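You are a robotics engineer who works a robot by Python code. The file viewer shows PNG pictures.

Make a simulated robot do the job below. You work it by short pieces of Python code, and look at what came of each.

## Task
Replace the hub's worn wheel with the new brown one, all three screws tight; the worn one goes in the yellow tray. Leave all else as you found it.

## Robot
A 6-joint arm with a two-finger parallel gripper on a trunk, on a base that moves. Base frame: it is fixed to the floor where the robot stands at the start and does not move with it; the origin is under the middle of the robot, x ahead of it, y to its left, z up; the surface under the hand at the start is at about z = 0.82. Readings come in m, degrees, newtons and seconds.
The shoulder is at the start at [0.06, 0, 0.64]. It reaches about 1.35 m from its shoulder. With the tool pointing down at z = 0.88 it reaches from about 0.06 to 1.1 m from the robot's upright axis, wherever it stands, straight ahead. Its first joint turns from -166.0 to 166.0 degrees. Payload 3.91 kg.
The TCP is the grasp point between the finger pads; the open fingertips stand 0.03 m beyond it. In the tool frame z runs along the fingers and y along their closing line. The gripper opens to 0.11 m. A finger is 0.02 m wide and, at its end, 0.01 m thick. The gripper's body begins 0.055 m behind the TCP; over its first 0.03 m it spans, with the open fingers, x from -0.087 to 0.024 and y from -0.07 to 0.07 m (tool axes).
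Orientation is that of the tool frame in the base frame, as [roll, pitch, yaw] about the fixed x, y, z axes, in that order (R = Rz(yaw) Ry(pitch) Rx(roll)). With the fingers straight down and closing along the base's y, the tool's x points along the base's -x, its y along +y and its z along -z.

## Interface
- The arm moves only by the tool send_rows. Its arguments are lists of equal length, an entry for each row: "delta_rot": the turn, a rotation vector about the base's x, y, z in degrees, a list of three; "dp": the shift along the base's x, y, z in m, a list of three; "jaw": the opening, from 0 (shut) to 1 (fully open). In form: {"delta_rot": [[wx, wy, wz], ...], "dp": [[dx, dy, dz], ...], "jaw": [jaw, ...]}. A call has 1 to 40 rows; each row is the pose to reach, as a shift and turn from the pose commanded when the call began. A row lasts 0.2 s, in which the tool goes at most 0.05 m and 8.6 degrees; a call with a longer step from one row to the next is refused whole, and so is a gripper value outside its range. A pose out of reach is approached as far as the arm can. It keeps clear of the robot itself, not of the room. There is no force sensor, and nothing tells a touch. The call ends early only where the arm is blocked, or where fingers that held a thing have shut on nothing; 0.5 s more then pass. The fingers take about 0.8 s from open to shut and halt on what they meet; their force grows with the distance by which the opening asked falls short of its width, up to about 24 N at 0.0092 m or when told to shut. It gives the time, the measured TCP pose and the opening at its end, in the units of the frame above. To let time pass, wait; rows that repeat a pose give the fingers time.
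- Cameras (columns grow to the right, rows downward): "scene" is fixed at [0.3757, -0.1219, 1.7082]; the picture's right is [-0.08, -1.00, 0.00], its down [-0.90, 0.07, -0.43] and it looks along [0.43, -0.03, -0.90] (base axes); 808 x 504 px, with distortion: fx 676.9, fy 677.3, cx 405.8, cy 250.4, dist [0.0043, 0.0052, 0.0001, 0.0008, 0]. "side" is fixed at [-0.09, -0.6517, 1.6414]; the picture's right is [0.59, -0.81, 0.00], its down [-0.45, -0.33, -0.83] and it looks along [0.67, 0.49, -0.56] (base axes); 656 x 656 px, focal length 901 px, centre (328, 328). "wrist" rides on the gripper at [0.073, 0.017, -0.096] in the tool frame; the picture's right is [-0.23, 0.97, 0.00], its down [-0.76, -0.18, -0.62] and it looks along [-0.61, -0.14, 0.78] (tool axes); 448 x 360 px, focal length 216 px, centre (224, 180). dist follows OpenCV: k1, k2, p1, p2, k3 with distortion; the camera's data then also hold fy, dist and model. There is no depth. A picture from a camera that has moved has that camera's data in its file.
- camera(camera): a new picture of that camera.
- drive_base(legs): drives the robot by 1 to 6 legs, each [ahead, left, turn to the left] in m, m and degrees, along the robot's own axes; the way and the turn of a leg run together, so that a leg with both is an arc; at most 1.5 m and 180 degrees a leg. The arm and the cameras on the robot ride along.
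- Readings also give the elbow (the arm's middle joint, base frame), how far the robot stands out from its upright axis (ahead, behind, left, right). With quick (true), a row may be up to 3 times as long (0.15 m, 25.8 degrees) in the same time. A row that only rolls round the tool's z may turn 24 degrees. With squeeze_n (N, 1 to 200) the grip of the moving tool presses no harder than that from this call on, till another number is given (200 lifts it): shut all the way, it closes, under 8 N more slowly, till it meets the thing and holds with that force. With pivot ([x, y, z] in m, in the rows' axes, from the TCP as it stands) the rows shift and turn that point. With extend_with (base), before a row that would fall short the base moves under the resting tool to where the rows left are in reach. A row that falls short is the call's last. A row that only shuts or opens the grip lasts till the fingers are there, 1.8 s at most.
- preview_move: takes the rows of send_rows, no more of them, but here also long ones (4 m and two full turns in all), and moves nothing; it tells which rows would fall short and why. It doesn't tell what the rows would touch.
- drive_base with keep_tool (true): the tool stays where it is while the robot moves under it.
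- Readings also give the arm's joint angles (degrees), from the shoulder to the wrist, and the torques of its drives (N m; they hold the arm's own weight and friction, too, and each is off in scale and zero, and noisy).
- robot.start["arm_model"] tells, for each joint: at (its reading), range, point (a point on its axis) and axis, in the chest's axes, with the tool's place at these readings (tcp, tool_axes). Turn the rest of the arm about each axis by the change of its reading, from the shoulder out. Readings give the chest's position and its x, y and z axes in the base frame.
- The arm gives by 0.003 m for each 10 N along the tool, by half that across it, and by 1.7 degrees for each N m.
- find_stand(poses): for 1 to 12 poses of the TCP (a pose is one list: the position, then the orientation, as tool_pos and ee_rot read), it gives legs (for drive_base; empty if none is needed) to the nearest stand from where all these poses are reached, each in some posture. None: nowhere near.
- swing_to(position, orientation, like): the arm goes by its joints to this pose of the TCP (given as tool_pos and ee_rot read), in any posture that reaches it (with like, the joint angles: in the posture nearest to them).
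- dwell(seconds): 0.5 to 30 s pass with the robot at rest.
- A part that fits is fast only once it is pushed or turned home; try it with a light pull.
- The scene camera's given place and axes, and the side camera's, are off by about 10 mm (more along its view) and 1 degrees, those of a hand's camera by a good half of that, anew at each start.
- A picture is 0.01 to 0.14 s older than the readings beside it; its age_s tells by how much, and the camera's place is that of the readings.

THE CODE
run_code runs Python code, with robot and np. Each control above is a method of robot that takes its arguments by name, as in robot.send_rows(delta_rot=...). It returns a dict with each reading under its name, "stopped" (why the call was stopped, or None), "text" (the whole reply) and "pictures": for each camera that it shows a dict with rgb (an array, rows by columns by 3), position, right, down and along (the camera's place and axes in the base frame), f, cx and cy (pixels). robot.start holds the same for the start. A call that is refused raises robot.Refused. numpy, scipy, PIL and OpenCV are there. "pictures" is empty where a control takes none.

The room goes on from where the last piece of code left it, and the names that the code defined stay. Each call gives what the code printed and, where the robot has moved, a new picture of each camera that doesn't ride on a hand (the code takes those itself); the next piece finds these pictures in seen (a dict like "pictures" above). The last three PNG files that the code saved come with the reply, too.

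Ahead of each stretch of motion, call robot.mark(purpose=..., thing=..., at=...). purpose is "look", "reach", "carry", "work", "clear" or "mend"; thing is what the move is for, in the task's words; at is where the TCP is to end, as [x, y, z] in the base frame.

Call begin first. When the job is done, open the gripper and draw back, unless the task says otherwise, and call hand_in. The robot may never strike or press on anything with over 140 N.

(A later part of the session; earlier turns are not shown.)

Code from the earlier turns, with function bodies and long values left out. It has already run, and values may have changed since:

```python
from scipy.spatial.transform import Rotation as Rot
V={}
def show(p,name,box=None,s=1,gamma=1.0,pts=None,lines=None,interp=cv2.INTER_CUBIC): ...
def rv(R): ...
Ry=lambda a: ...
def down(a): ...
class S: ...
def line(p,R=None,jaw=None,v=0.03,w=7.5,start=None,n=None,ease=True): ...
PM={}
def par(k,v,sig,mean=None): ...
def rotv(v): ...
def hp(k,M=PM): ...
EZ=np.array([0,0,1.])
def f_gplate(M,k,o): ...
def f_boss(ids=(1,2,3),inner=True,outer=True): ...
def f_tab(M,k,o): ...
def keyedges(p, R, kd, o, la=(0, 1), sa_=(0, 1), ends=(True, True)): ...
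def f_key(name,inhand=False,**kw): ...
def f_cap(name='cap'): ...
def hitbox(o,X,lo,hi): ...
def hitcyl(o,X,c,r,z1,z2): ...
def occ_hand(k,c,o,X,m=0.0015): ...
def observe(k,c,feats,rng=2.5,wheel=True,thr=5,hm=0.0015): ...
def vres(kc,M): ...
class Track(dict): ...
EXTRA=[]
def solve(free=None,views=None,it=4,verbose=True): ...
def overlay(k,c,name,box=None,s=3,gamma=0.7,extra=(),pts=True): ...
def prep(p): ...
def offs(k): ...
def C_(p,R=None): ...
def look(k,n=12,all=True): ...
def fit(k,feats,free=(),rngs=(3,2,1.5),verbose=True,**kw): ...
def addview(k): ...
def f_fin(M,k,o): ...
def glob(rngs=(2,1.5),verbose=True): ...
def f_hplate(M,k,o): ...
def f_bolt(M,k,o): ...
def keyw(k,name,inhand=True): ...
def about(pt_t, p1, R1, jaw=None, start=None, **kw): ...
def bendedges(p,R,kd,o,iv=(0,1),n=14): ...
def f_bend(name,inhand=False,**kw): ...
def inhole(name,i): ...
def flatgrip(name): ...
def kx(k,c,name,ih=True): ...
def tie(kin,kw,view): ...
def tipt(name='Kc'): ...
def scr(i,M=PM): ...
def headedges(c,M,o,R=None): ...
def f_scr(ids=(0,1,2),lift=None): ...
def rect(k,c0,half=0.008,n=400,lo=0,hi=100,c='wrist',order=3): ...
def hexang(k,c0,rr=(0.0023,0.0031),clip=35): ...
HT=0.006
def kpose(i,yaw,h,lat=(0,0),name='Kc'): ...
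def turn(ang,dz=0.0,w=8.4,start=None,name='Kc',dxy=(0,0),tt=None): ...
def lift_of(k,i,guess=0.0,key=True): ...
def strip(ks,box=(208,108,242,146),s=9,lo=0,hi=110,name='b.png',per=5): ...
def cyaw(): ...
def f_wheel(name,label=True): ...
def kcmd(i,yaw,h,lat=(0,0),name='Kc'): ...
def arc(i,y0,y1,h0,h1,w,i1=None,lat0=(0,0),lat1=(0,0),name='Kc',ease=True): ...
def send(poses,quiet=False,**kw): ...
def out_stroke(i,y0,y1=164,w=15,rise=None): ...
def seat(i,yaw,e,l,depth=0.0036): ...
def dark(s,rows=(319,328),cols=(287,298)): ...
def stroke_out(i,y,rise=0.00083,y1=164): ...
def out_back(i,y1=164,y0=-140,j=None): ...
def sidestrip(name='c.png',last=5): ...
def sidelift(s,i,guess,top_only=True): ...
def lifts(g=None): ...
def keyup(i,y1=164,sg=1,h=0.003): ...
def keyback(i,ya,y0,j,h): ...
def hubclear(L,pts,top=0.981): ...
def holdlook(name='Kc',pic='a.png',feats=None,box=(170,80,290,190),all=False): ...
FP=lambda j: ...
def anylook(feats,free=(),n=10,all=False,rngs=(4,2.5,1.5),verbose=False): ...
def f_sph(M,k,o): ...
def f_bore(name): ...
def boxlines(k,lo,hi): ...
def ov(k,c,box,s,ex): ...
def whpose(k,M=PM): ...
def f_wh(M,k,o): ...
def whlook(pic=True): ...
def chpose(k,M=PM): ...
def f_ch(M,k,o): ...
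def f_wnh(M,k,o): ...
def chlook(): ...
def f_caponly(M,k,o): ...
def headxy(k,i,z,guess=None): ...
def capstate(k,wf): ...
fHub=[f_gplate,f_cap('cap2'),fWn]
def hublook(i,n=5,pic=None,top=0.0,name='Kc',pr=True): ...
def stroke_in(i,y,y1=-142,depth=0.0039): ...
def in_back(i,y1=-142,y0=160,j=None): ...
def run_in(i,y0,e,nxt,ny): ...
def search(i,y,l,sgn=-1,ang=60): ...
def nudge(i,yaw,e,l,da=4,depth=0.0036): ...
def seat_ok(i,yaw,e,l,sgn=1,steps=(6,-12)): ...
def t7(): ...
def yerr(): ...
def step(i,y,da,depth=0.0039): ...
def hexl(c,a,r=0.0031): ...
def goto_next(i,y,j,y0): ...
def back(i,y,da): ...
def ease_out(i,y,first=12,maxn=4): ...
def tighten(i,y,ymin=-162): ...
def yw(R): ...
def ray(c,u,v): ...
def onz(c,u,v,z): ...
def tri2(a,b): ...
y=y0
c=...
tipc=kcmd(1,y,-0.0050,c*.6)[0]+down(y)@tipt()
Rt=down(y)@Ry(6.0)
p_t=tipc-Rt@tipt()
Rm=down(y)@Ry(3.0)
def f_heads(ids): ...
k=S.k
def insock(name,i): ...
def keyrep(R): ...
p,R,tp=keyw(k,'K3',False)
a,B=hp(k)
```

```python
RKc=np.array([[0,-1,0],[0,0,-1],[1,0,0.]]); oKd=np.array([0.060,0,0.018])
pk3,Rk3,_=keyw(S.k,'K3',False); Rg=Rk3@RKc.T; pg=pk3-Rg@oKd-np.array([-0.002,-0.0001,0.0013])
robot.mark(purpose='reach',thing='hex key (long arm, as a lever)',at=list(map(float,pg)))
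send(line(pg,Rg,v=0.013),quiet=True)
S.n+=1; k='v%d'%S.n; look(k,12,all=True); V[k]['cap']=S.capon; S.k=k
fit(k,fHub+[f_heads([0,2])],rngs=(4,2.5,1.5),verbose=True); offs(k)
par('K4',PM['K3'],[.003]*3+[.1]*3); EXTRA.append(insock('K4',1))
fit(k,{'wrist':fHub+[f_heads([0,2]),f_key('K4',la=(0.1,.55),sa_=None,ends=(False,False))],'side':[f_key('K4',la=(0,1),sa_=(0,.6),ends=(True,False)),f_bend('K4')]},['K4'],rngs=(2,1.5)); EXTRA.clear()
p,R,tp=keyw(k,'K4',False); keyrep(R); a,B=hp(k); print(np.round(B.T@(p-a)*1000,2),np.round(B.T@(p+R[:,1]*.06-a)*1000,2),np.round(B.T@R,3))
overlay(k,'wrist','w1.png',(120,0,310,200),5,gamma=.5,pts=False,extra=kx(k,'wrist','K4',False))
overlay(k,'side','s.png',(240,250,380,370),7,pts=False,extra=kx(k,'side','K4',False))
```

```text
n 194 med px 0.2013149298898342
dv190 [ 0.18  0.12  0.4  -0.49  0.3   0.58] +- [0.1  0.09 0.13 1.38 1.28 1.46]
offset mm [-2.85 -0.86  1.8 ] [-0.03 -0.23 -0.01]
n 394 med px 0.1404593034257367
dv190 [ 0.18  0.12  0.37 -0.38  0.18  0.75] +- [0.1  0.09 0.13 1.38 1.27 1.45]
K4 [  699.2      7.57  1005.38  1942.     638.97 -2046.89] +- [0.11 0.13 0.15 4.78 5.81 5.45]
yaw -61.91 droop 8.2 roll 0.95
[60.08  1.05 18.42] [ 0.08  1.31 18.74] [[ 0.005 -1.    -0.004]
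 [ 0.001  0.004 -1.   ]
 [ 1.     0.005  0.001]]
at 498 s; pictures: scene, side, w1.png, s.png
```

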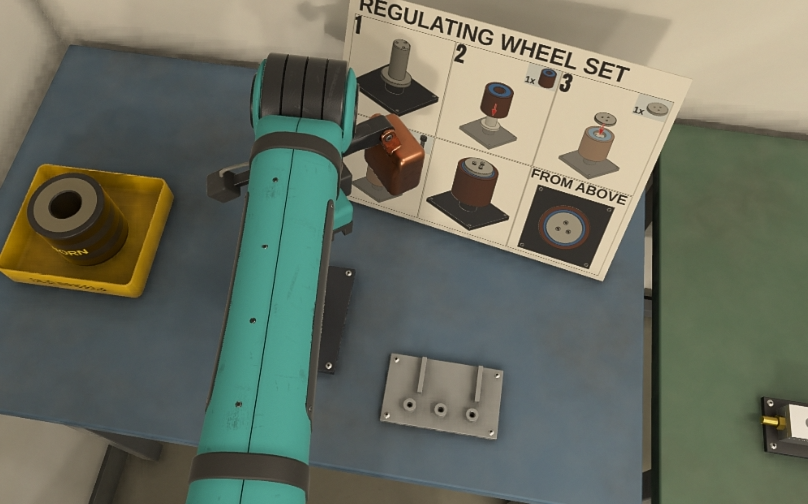

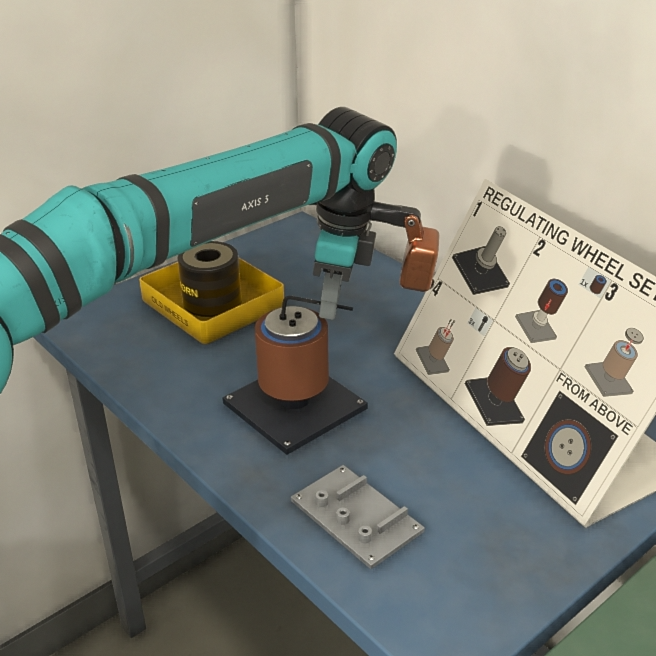

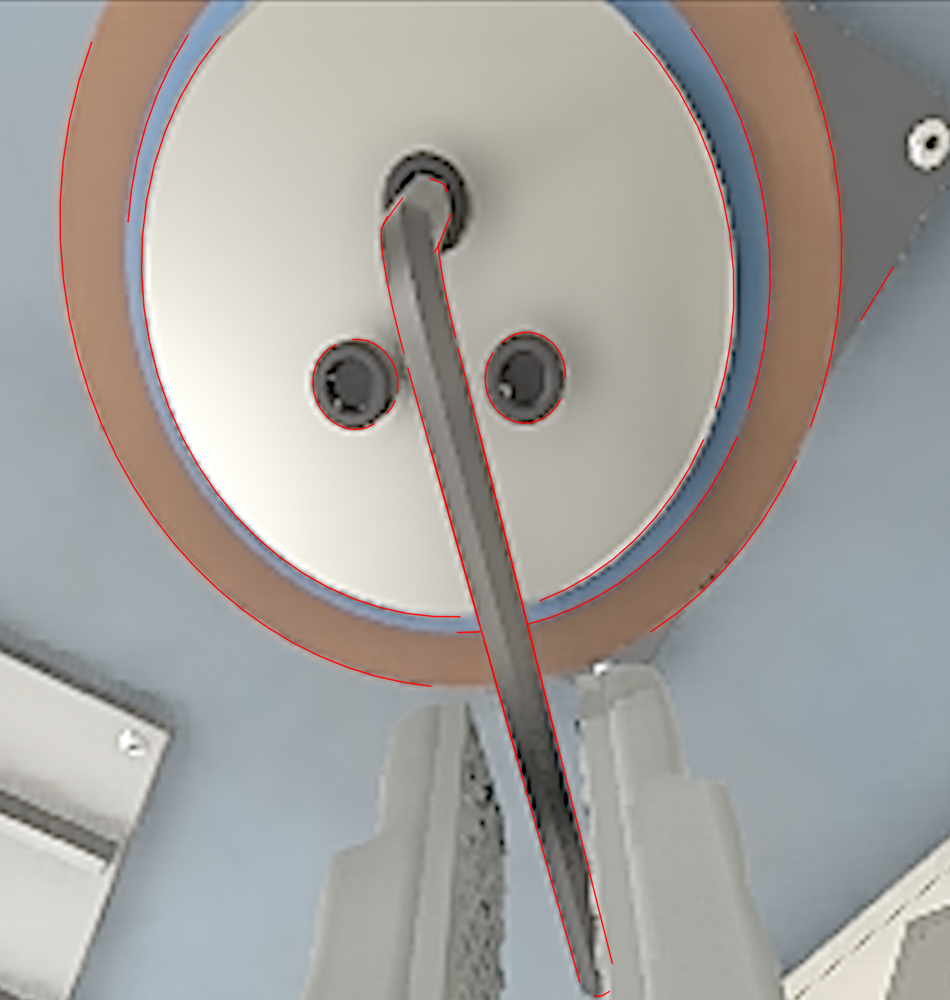

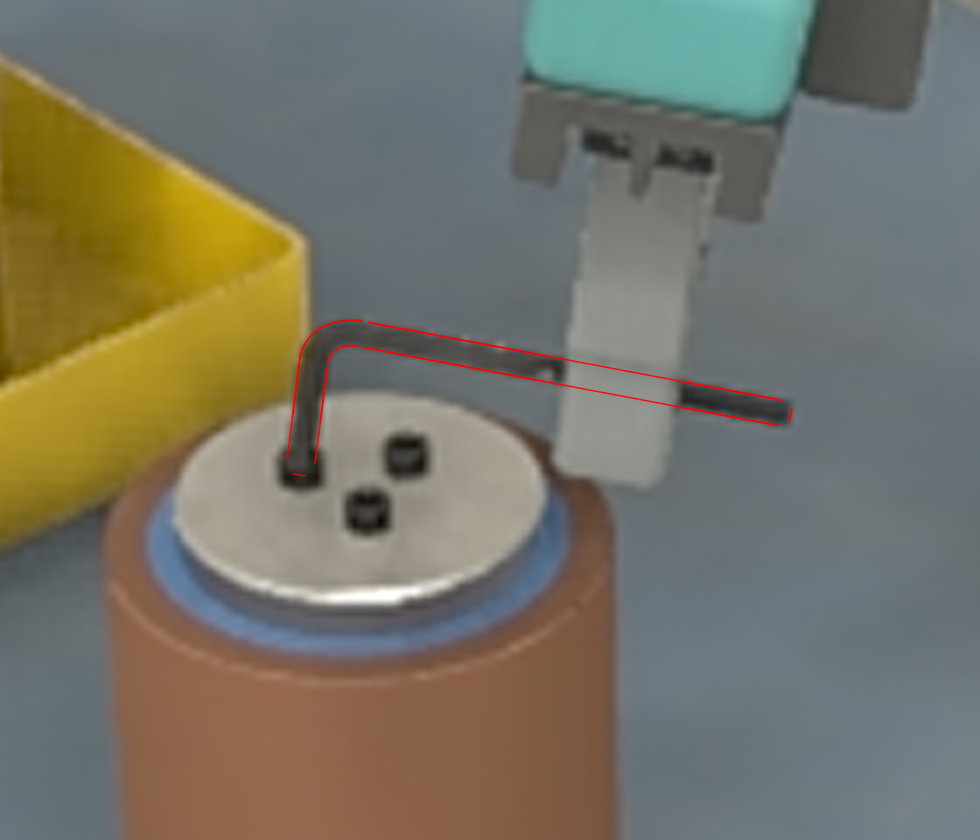

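```python
pg2=S.p+S.R[:,1]*0.0008
send([(pg2,S.R,S.jaw),(pg2,S.R,0.0)],quiet=True); print(S.rd['finger_gap'],S.rd['joint torques'])
Rd=Ry(0.28)@RKc
print(np.round(Rd,3))
par('Kd',np.r_[0.0601,0,0.0184,Rot.from_matrix(Rd).as_rotvec()],[.001,.0001,.0005,.003,.003,.003])
y=-62
pu,Ru,_=kcmd(1,y,-0.0040,name='Kd')
robot.mark(purpose='work',thing='screw (left)',at=list(map(float,kcmd(1,-130,-0.004,name='Kd')[0])))
send(about(tipt('Kd'),pu,Ru,w=3),quiet=True)
def levlook(i,n=8,pic=None,refit=False,side=False):
    S.n+=1; k='v%d'%S.n; look(k,n,all=side); V[k]['cap']=S.capon; S.k=k
    F=fHub+[f_heads([j for j in range(3) if j!=i])]
    fit(k,F,rngs=(4,2.5,1.5),verbose=False)
    if refit:
        D={'wrist':F+[f_key('Kd',True,la=(0.05,.45),sa_=None,ends=(False,False))]}
        if side: D['side']=[f_key('Kd',True,la=(0,1),sa_=(0,.6),ends=(True,False)),f_bend('Kd',True)]
        fit(k,D,['Kd'],rngs=(2,1.5),verbose=['Kd'])
    p,R=hp(k); S.dp=p-S.p; S.dR=R@S.R.T; e=p+R@tipt('Kd')-scr(i)-EZ*HT; r=S.rd
    print(k,'t',r['clock'],'tip',np.round(e*1000,2),'tip(tool)',np.round(R.T@e*1000,2)[:2],'yaw',round(yw(R),1),'off',np.round(S.dp*1000,1),'rot',np.round(rv(S.dR),2),'gap',r['finger_gap'],'tau',r['joint torques'])
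    if pic:
        overlay(k,'wrist',pic,(150,0,290,180),6,gamma=.5,pts=False,extra=kx(k,'wrist','Kd'))
        if side: overlay(k,'side','s.png',(230,250,370,370),7,pts=False,extra=kx(k,'side','Kd'))
    return e
e=levlook(1,12,'w1.png',refit=False,side=True)
```

```text
0.0042 [1.34, -33.65, -0.28, -22.13, -0.02, -0.42, -0.07]
[[ 0.005 -1.     0.   ]
 [ 0.     0.    -1.   ]
 [ 1.     0.005  0.   ]]
v191 t 499.4 tip [ 0.76 -0.73 -2.3 ] tip(tool) [-1.    0.32] yaw -62.0 off [-2.  -1.1  2.2] rot [ 0.07 -0.05  0.02] gap 0.0038 tau [1.26, -32.26, -0.6, -21.62, 0.01, -0.28, 0.02]
at 499 s; pictures: scene, side, w1.png, s.png
```

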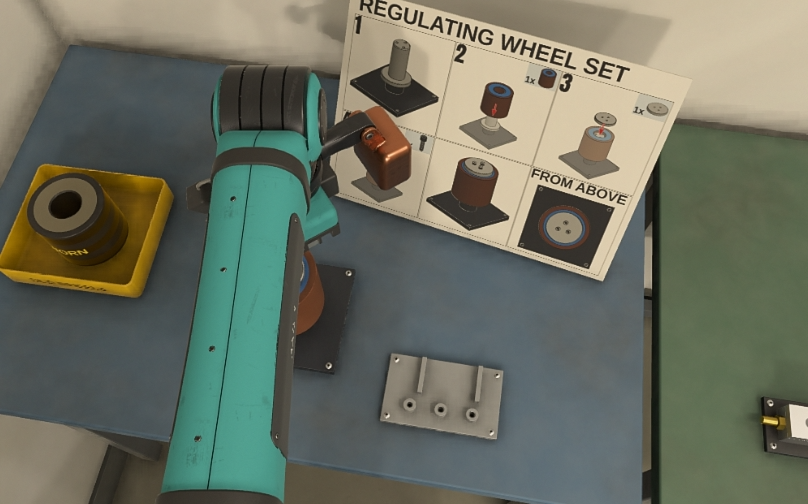

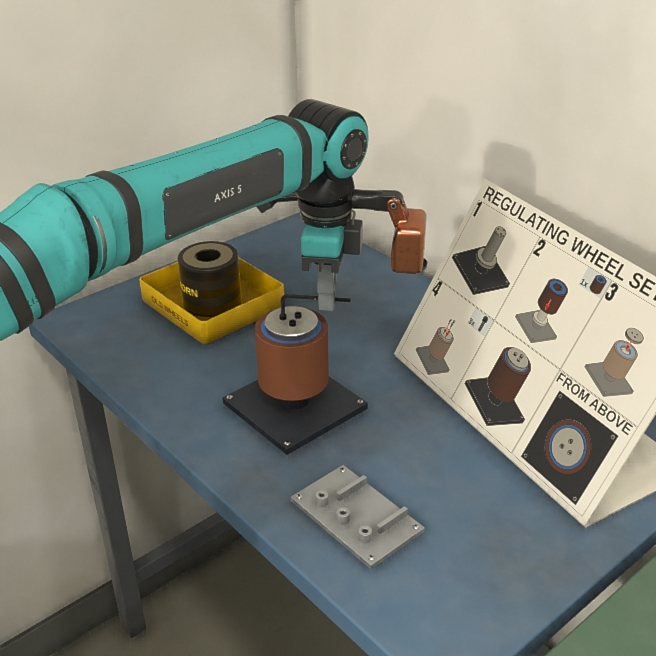

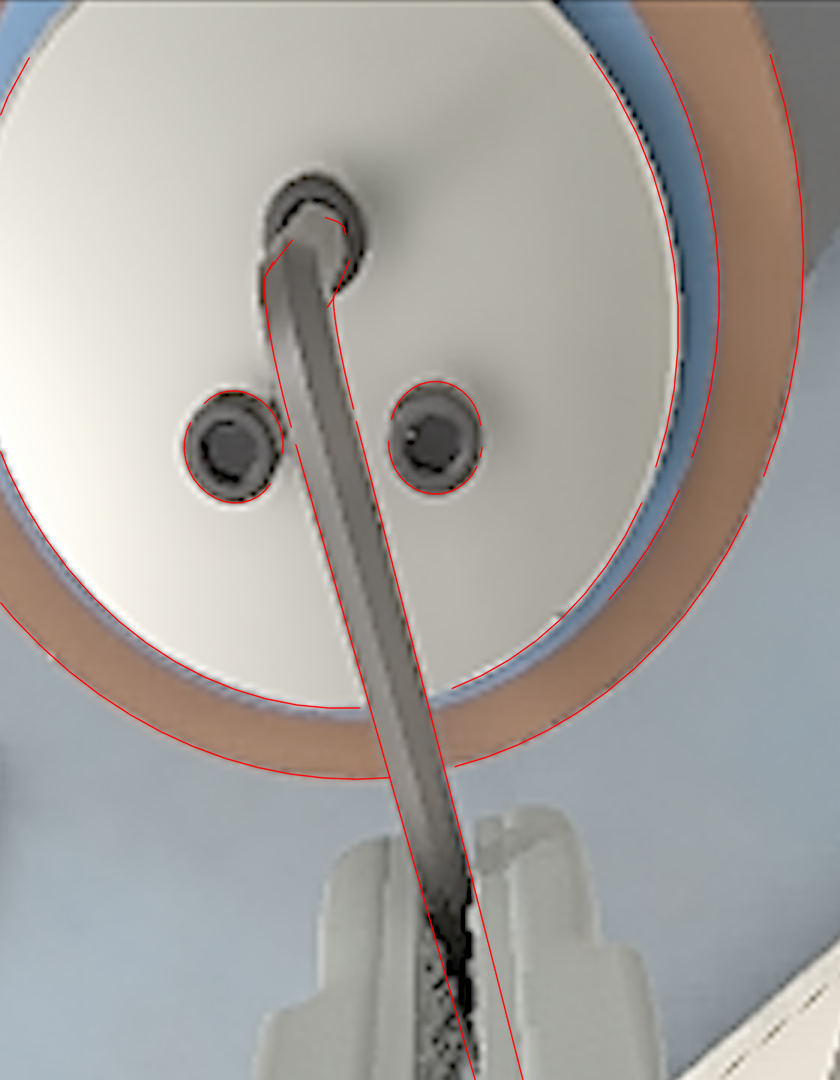

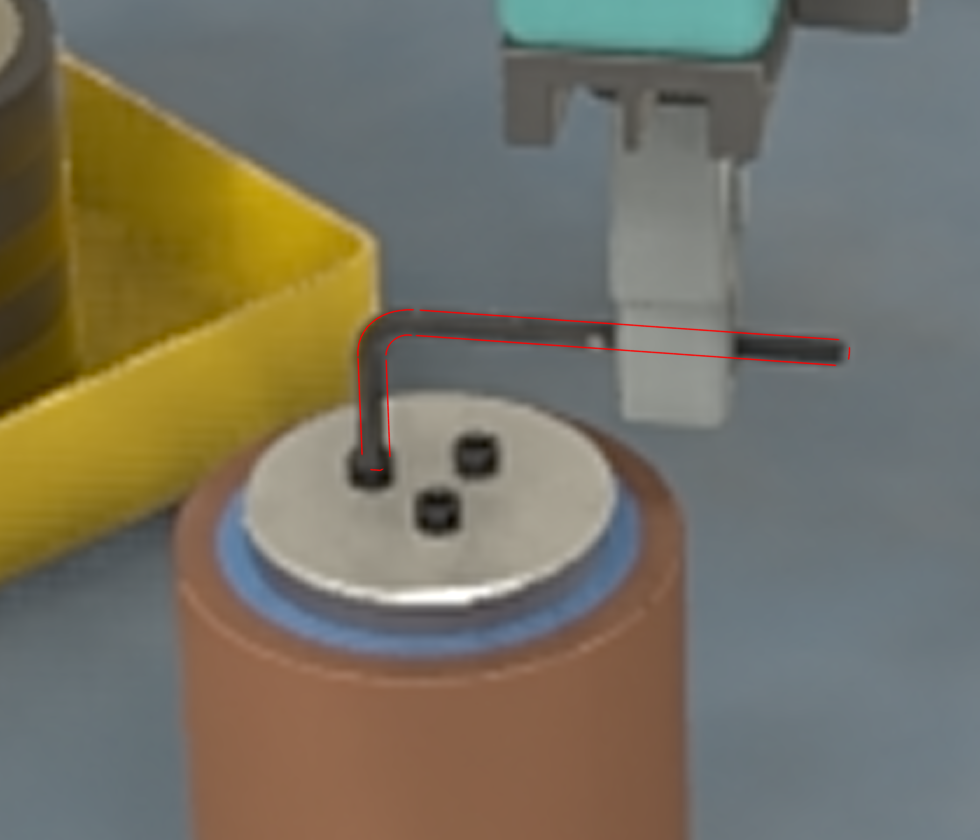

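```python
def refitKd(k,i,sock=True,side=True):
    par('Kd',PM['Kd'],[.001,.0002,.001,.015,.015,.015])
    def ex(M):
        p,R=M['Kd'][:3],rotv(M['Kd'][3:]); a,B=hp(k,M); q=a+B@(p+R[:,0]*M['kd'][1])
        g=p+R[:,1]*p[0]
        r=[R[1,0]/0.004,R[1,1]/0.003,(g[2]-0.0187)/0.0004]
        return np.r_[r,(q-scr(i,M))[:2]/0.00015] if sock else np.array(r)
    EXTRA.append(ex)
    D={'wrist':fHub+[f_heads([j for j in range(3) if j!=i]),f_key('Kd',True,la=(0.05,.45),sa_=None,ends=(False,False))]}
    if side: D['side']=[f_key('Kd',True,la=(0,1),sa_=(0,.7),ends=(True,False)),f_bend('Kd',True)]
    try: fit(k,D,['Kd'],rngs=(2,1.5),verbose=['Kd'])
    finally: EXTRA.clear()
    p,R=hp(k); e=p+R@tipt('Kd')-scr(i)-EZ*HT; print('tipt',np.round(tipt('Kd')*1000,2),'tilt',np.round(rv(rotv(PM['Kd'][3:])@RKc.T),2),'tip',np.round(e*1000,2)); return e
refitKd(S.k,1)
overlay(S.k,'wrist','w1.png',(160,10,250,100),10,gamma=.5,pts=False,extra=kx(S.k,'wrist','Kd'))
overlay(S.k,'side','s.png',(260,270,360,340),10,pts=False,extra=kx(S.k,'side','Kd'))
for kk in ['v190','v191']: print([(hexang(kk,scr(j)+EZ*HT),hexang(kk,scr(j)+EZ*HT,clip=60)) for j in (0,2)])
```

```text
n 381 med px 0.15837017676418594
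Kd [   60.66    -0.13    18.02  1213.44 -1203.07  1198.97] +- [0.15 0.06 0.21 3.18 3.46 3.46]
tipt [61.02 -0.17 50.98] tilt [ 0.06  0.62 -0.13] tip [ 0.24 -0.16 -1.96]
[((np.float64(0.2), np.float64(0.93)), (np.float64(4.3), np.float64(1.54))), ((np.float64(27.8), np.float64(1.81)), (np.float64(28.0), np.float64(2.81)))]
[((np.float64(-5.2), np.float64(0.65)), (np.float64(3.9), np.float64(0.56))), ((np.float64(-4.8), np.float64(1.18)), (np.float64(-0.7), np.float64(1.33)))]
at 499 s; pictures: w1.png, s.png
```

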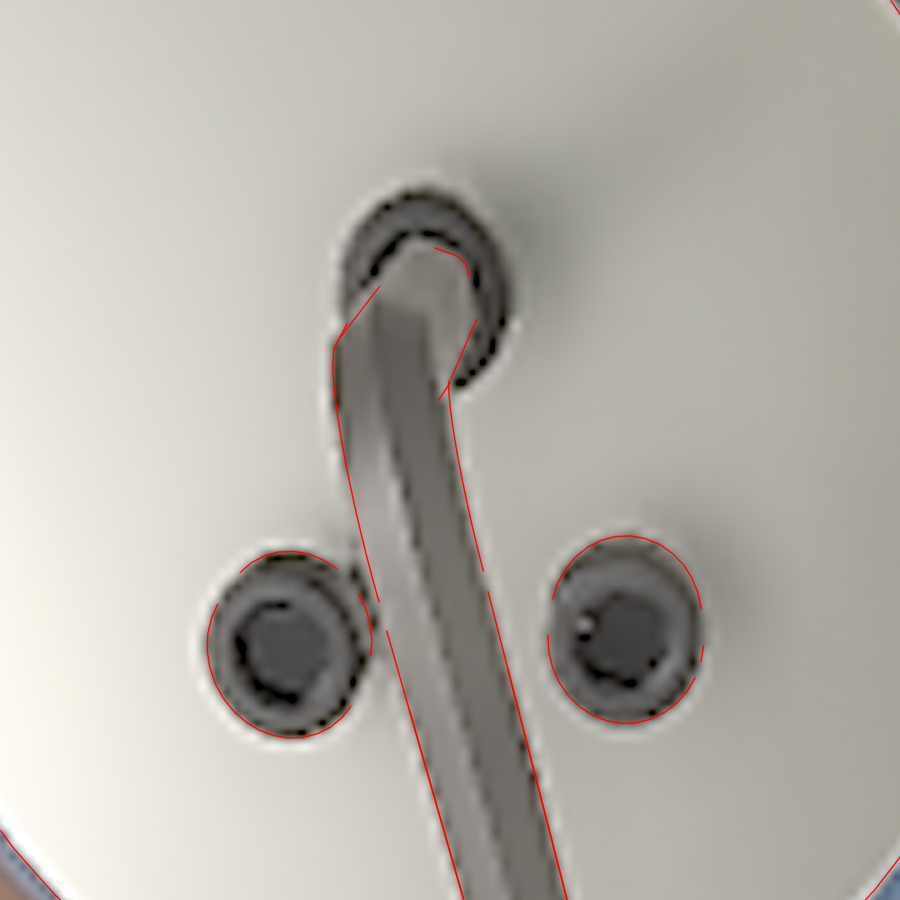

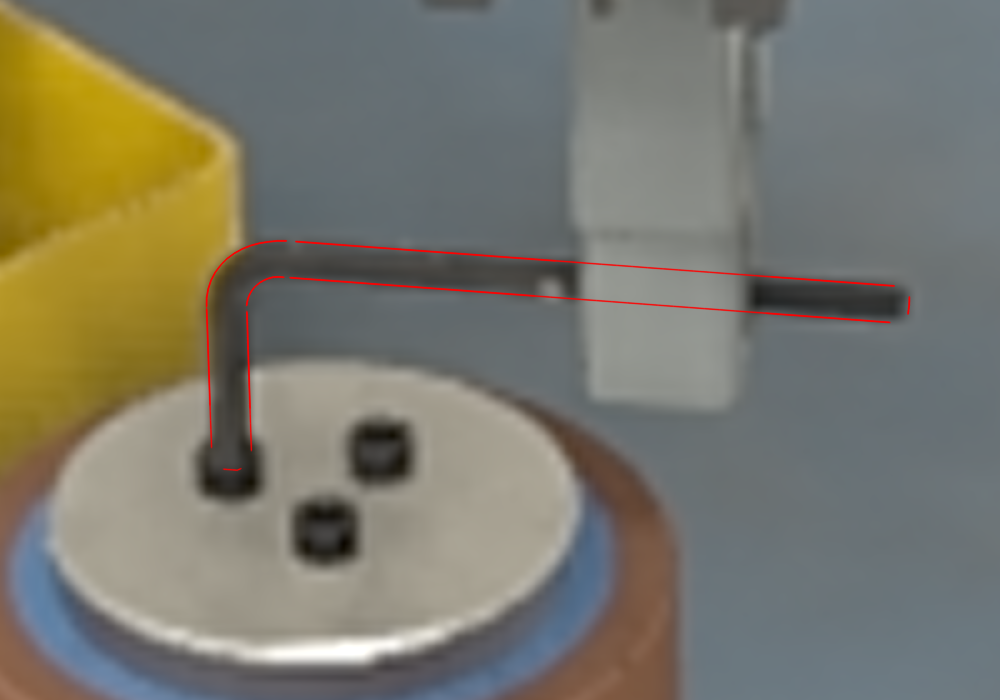

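```python
am=robot.start['arm_model']; 
J_=am['joints'] if isinstance(am,dict) and 'joints' in am else None
print({k:(v if k!='joints' else len(v)) for k,v in am.items()}); print(J_[4:] if J_ else None)
def lstep(i,y,da,h=-0.0048,w=5):
    send(arc(i,y,y-da,h,h,w,name='Kd',ease=False),quiet=True); return y-da
send([kcmd(1,y-2,-0.0048,name='Kd')]+arc(1,y-2,y-18,-0.0048,-0.0048,4,name='Kd',ease=False),quiet=True); y-=18
e=levlook(1,10,'w1.png',side=True)
```

```text
{'at': [-5.76, -5.31, 0.0, 89.4, -0.05, 95.74, 5.82], 'range': [[-164.0, 164.0], [-84.0, 118.0], [0.0, 0.0], [2.0, 147.0], [-164.0, 164.0], [-115.0, 115.0], [-172.0, 172.0]], 'point': [[-0.0012, -0.0001, -0.1493], [-0.0016, -0.0001, 0.0007], [-0.0184, -0.0018, 0.1777], [-0.0119, -0.0011, 0.5952], [0.1565, 0.0159, 0.6596], [0.5247, 0.053, 0.6989], [0.525, 0.053, 0.6289]], 'axis': [[0.0025, 0.0002, -1.0], [-0.1003, 0.995, -0.0001], [0.0, 0.0, 0.0], [-0.1003, 0.995, -0.0001], [0.9894, 0.0998, 0.1054], [-0.1002, 0.995, -0.001], [0.0054, -0.0004, -1.0]], 'slides': [False, False, False, False, False, False, False], 'tcp': [0.5258, 0.0529, 0.4939], 'tool_axes': [[-1.0, 0.0012, -0.0054], [0.0012, 1.0, -0.0004], [0.0054, -0.0004, -1.0]]}
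None
v192 t 500.9 tip [ 1.06 -0.04 -3.37] tip(tool) [-0.21  1.03] yaw -79.6 off [-1.4 -0.   2.3] rot [-0.32 -0.16  0.38] gap 0.0039 tau [1.97, -30.95, -0.84, -20.0, -0.45, 0.64, 0.25]
at 501 s; pictures: scene, side, w1.png, s.png
```

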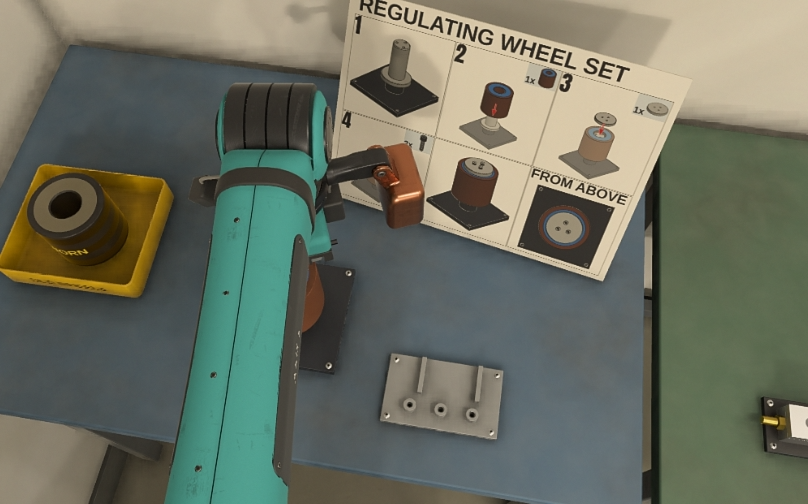

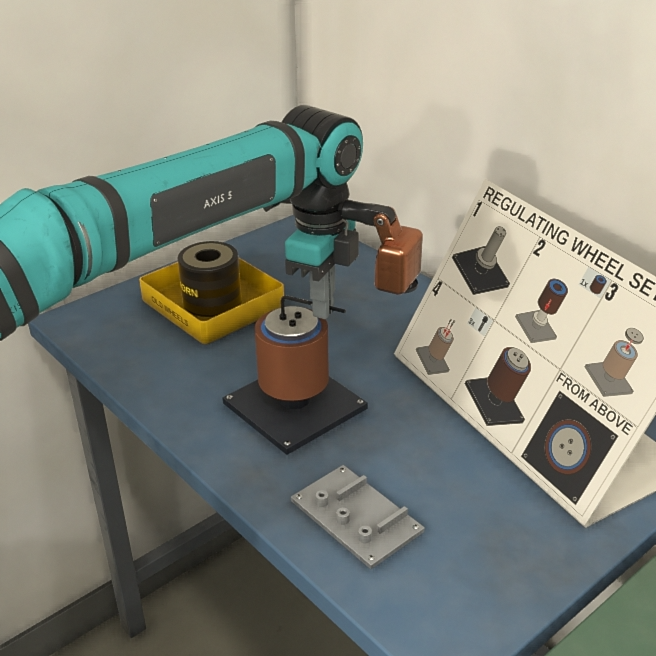

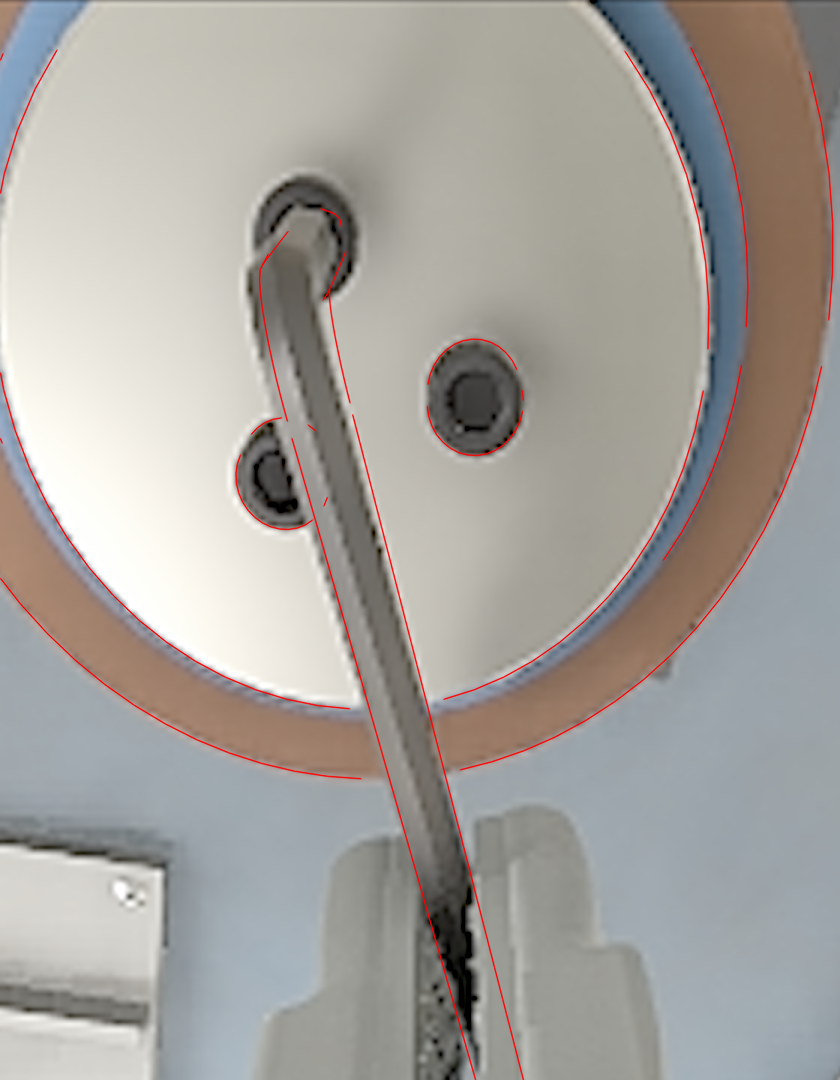

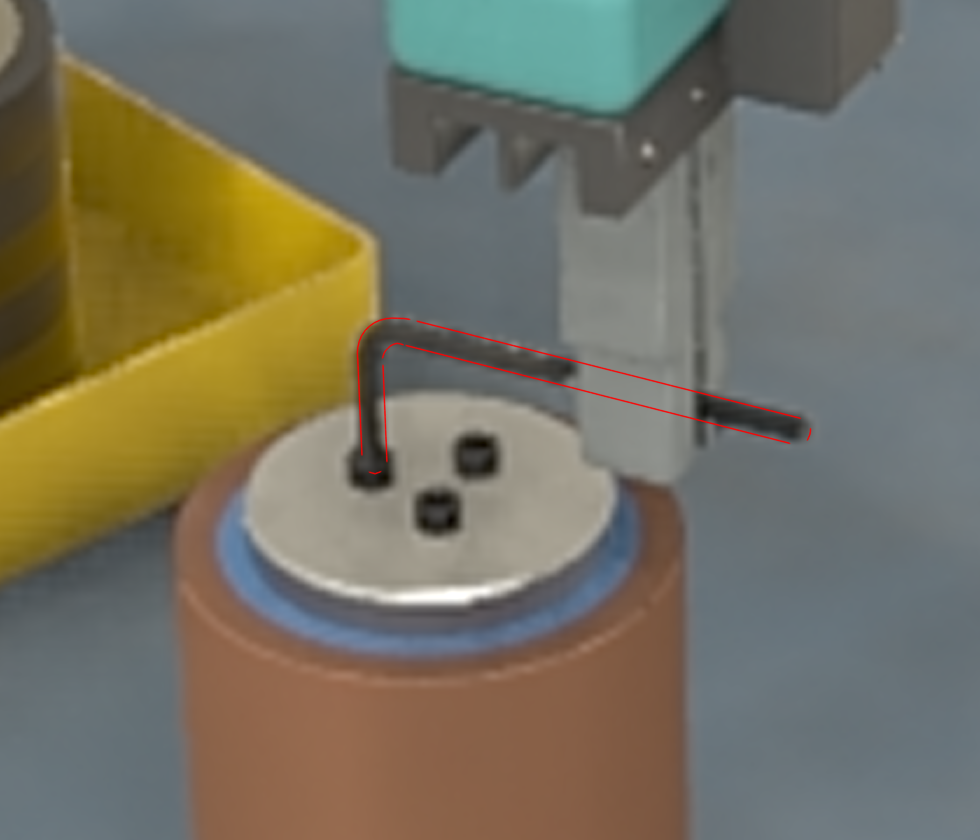

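```python
def Tscrew():
    t=S.rd['joint torques']; Fx=-(t[5]+0.15)/0.256; Fy=t[4]/0.256   # force of the hand on the key
    r=-(S.R@tipt('Kd'))[:2]; T=t7()-(r[0]*Fy-r[1]*Fx); print('  F',round(Fx,1),round(Fy,1),'T',round(T,2)); return T
Tscrew()
for da in (15,15):
    y=lstep(1,y,da); e=levlook(1,8,'w1.png',side=True); T=Tscrew()
    if np.linalg.norm(e[:2])>0.0028 or T>1.0 or S.rd['finger_gap']>0.0052: break
```

```text
F -3.1 -1.8 T 0.5
v193 t 502.0 tip [ 1.11  0.03 -2.89] tip(tool) [0.13 1.1 ] yaw -94.5 off [-1.2 -0.1  2.7] rot [-0.25 -0.07  0.47] gap 0.004 tau [0.44, -29.21, -0.2, -19.38, 0.04, 1.0, 0.31]
  F -4.5 0.2 T 0.63
v194 t 503.1 tip [ 1.1  -0.46 -3.22] tip(tool) [-0.07  1.17] yaw -109.3 off [-1.1 -0.9  2.2] rot [-0.19 -0.27  0.69] gap 0.004 tau [1.4, -27.61, -0.69, -17.42, -0.11, 1.87, 0.29]
  F -7.9 -0.4 T 0.78
at 503 s; pictures: scene, side, w1.png, s.png
```

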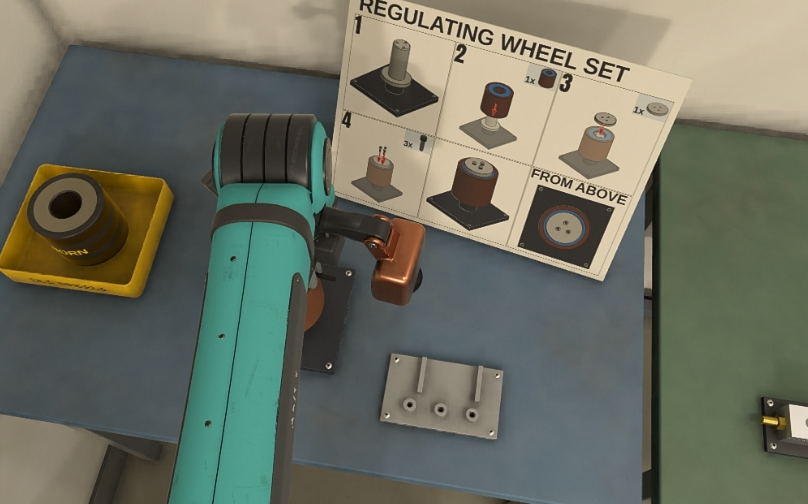

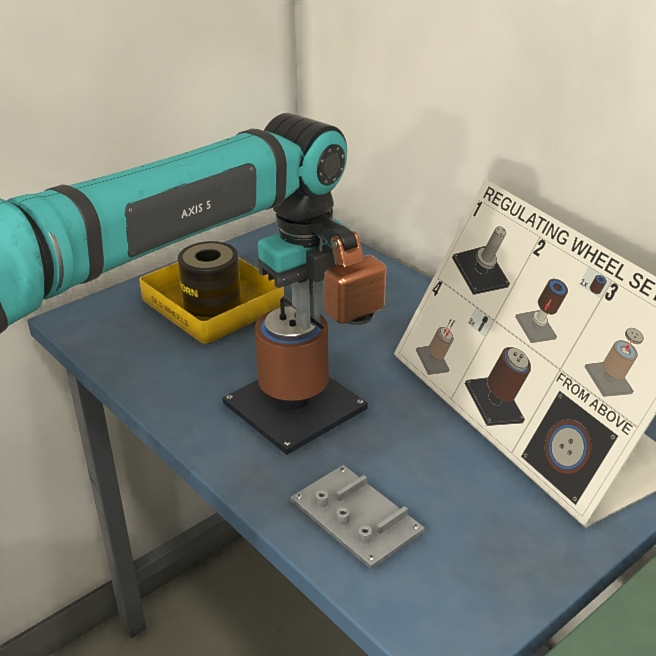

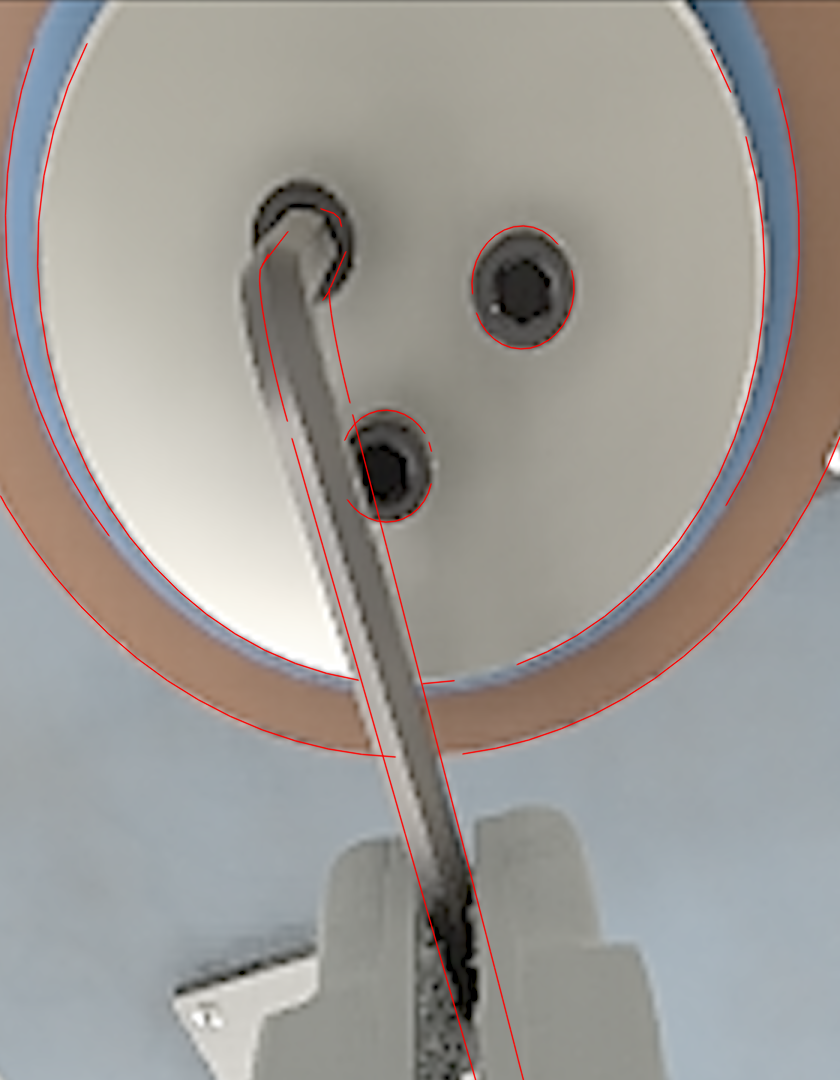

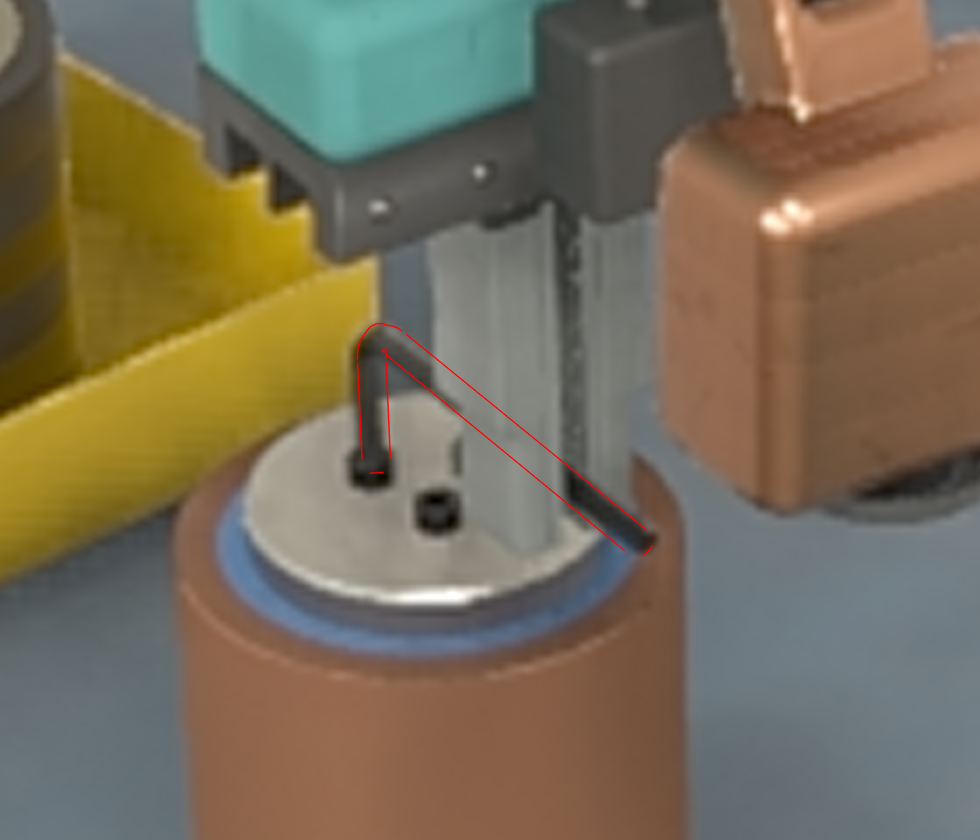

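```python
for da in (12,8):
    y=lstep(1,y,da,w=4); e=levlook(1,8,'w1.png',side=True); T=Tscrew()
    if np.linalg.norm(e[:2])>0.0028 or T>1.05 or S.rd['finger_gap']>0.0052: break
for kk in ['v192','v193','v194',S.k]: print([(hexang(kk,scr(j)+EZ*HT),hexang(kk,scr(j)+EZ*HT,clip=60)) for j in (0,2)])
```

```text
v195 t 504.2 tip [ 2.37 -1.35 -3.38] tip(tool) [0.08 2.7 ] yaw -121.2 off [ 0.1 -1.8  2.1] rot [-0.43 -0.31  0.78] gap 0.0048 tau [-0.93, -27.52, -0.32, -17.96, 0.51, 1.77, 0.31]
  F -7.5 2.0 T 0.81
v196 t 505.1 tip [ 1.24 -1.24 -3.64] tip(tool) [-0.17  1.73] yaw -128.9 off [-0.6 -2.   1.9] rot [-0.38 -0.05  1.06] gap 0.0045 tau [-2.27, -25.71, -0.06, -17.27, 1.02, 1.97, 0.41]
  F -8.3 4.0 T 1.0
[((np.float64(-6.4), np.float64(0.51)), (np.float64(-0.8), np.float64(0.43))), ((np.float64(-18.5), np.float64(1.17)), (np.float64(-18.3), np.float64(1.95)))]
[((np.float64(-5.2), np.float64(0.86)), (np.float64(-0.2), np.float64(0.58))), ((np.float64(-21.8), np.float64(0.12)), (np.float64(28.7), np.float64(1.08)))]
[((np.float64(-4.4), np.float64(1.82)), (np.float64(-2.9), np.float64(1.39))), ((np.float64(-0.0), np.float64(0.82)), (np.float64(5.8), np.float64(1.03)))]
[((np.float64(-4.8), np.float64(1.05)), (np.float64(-5.3), np.float64(0.78))), ((np.float64(-1.2), np.float64(1.55)), (np.float64(0.2), np.float64(1.57)))]
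at 505 s; pictures: scene, side, w1.png, s.png
```

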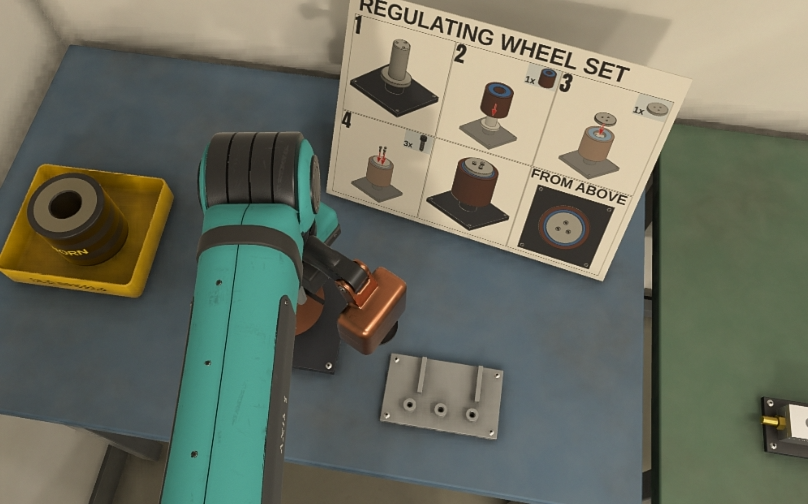

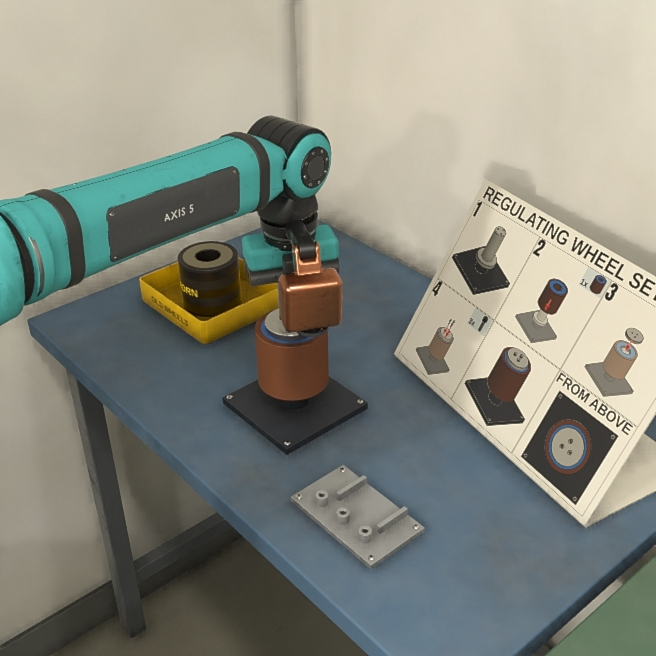

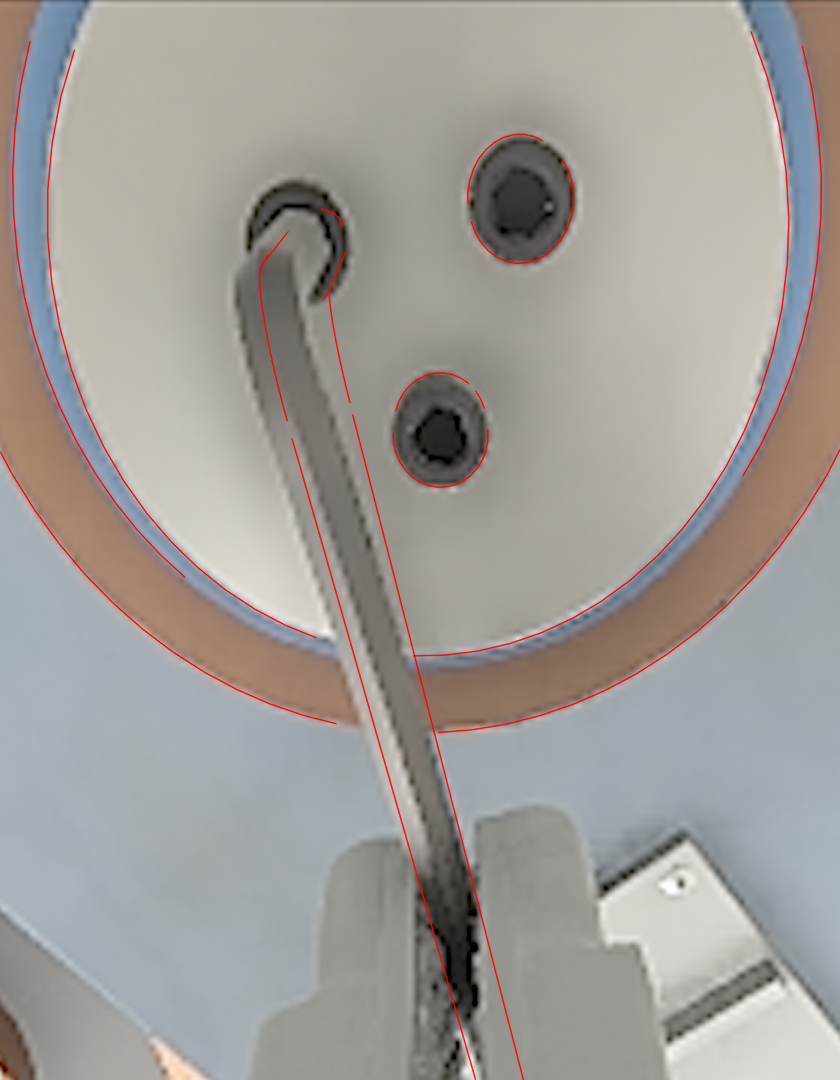

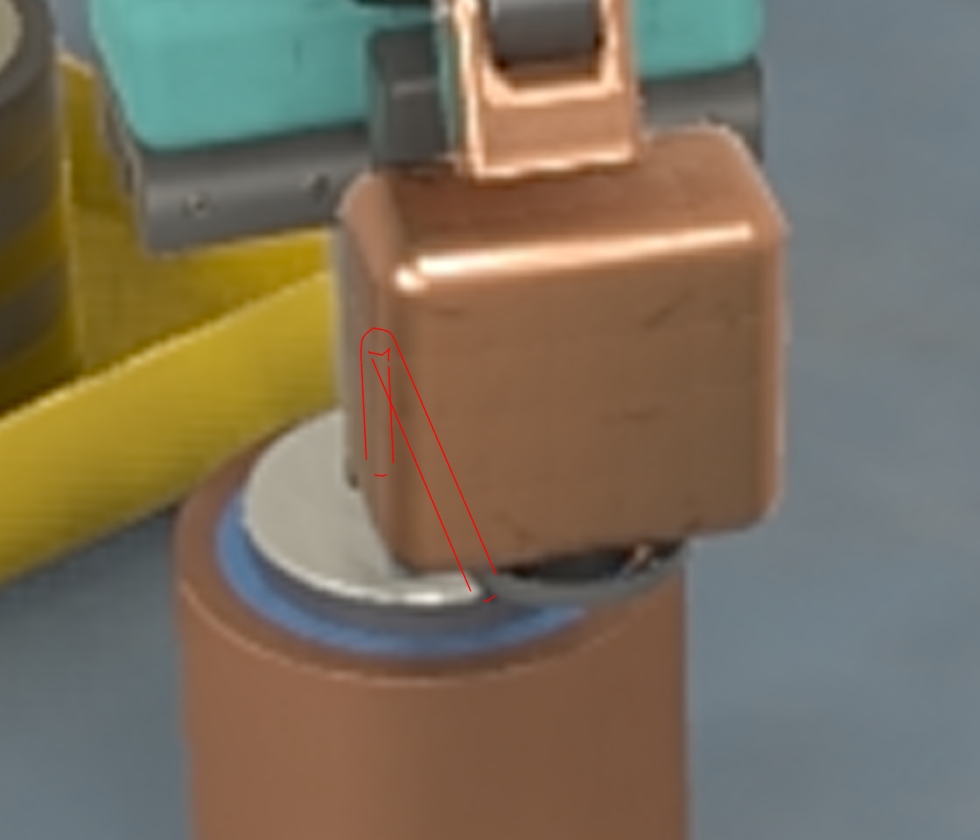

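```python
kd_=lambda i,yy,h,lat=(0,0):kcmd(i,yy,h,lat,name='Kd')
def lev_out(i,y,first=11):
    send([kd_(i,y+first/2,-0.0046),kd_(i,y+first,-0.0042),kd_(i,y+first,-0.0018)],quiet=True); return y+first,levlook(i,8,'w0.png')
def lev_next(i,y,j,y0):
    robot.mark(purpose='work',thing='screw (%s)'%['far','left','near right'][j],at=list(map(float,kd_(j,y0,-0.0045)[0])))
    send([kd_(i,y,0.003)]+arc(i,y,y0,0.004,0.003,8.4,j,name='Kd')+[kd_(j,y0,0.0006)],quiet=True); return levlook(j,14,'w1.png',side=True)
y,e=lev_out(1,y)
if np.linalg.norm(e[:2])<0.001 and abs(t7())<0.15:
    e=lev_next(1,y,2,-62); y=-62
    overlay(S.k,'wrist','w1.png',(160,10,250,100),10,gamma=.5,pts=False,extra=kx(S.k,'wrist','Kd'))
    overlay(S.k,'side','s.png',(265,275,365,345),10,pts=False,extra=kx(S.k,'side','Kd'))
```

```text
v197 t 506.0 tip [ 0.63  0.16 -1.9 ] tip(tool) [0.46 0.48] yaw -119.1 off [-1.8  0.1  0.9] rot [-0.32  0.38 -0.06] gap 0.0041 tau [-1.07, -26.86, -0.75, -22.47, 0.44, -0.49, -0.06]
v198 t 508.4 tip [ 1.1  -0.36  1.75] tip(tool) [-0.84  0.81] yaw -62.1 off [-1.9 -0.6  1.9] rot [-0.18 -0.2  -0.11] gap 0.004 tau [0.53, -31.98, -0.87, -21.85, -0.09, -0.31, 0.03]
at 508 s; pictures: scene, side, w0.png, w1.png, s.png
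```

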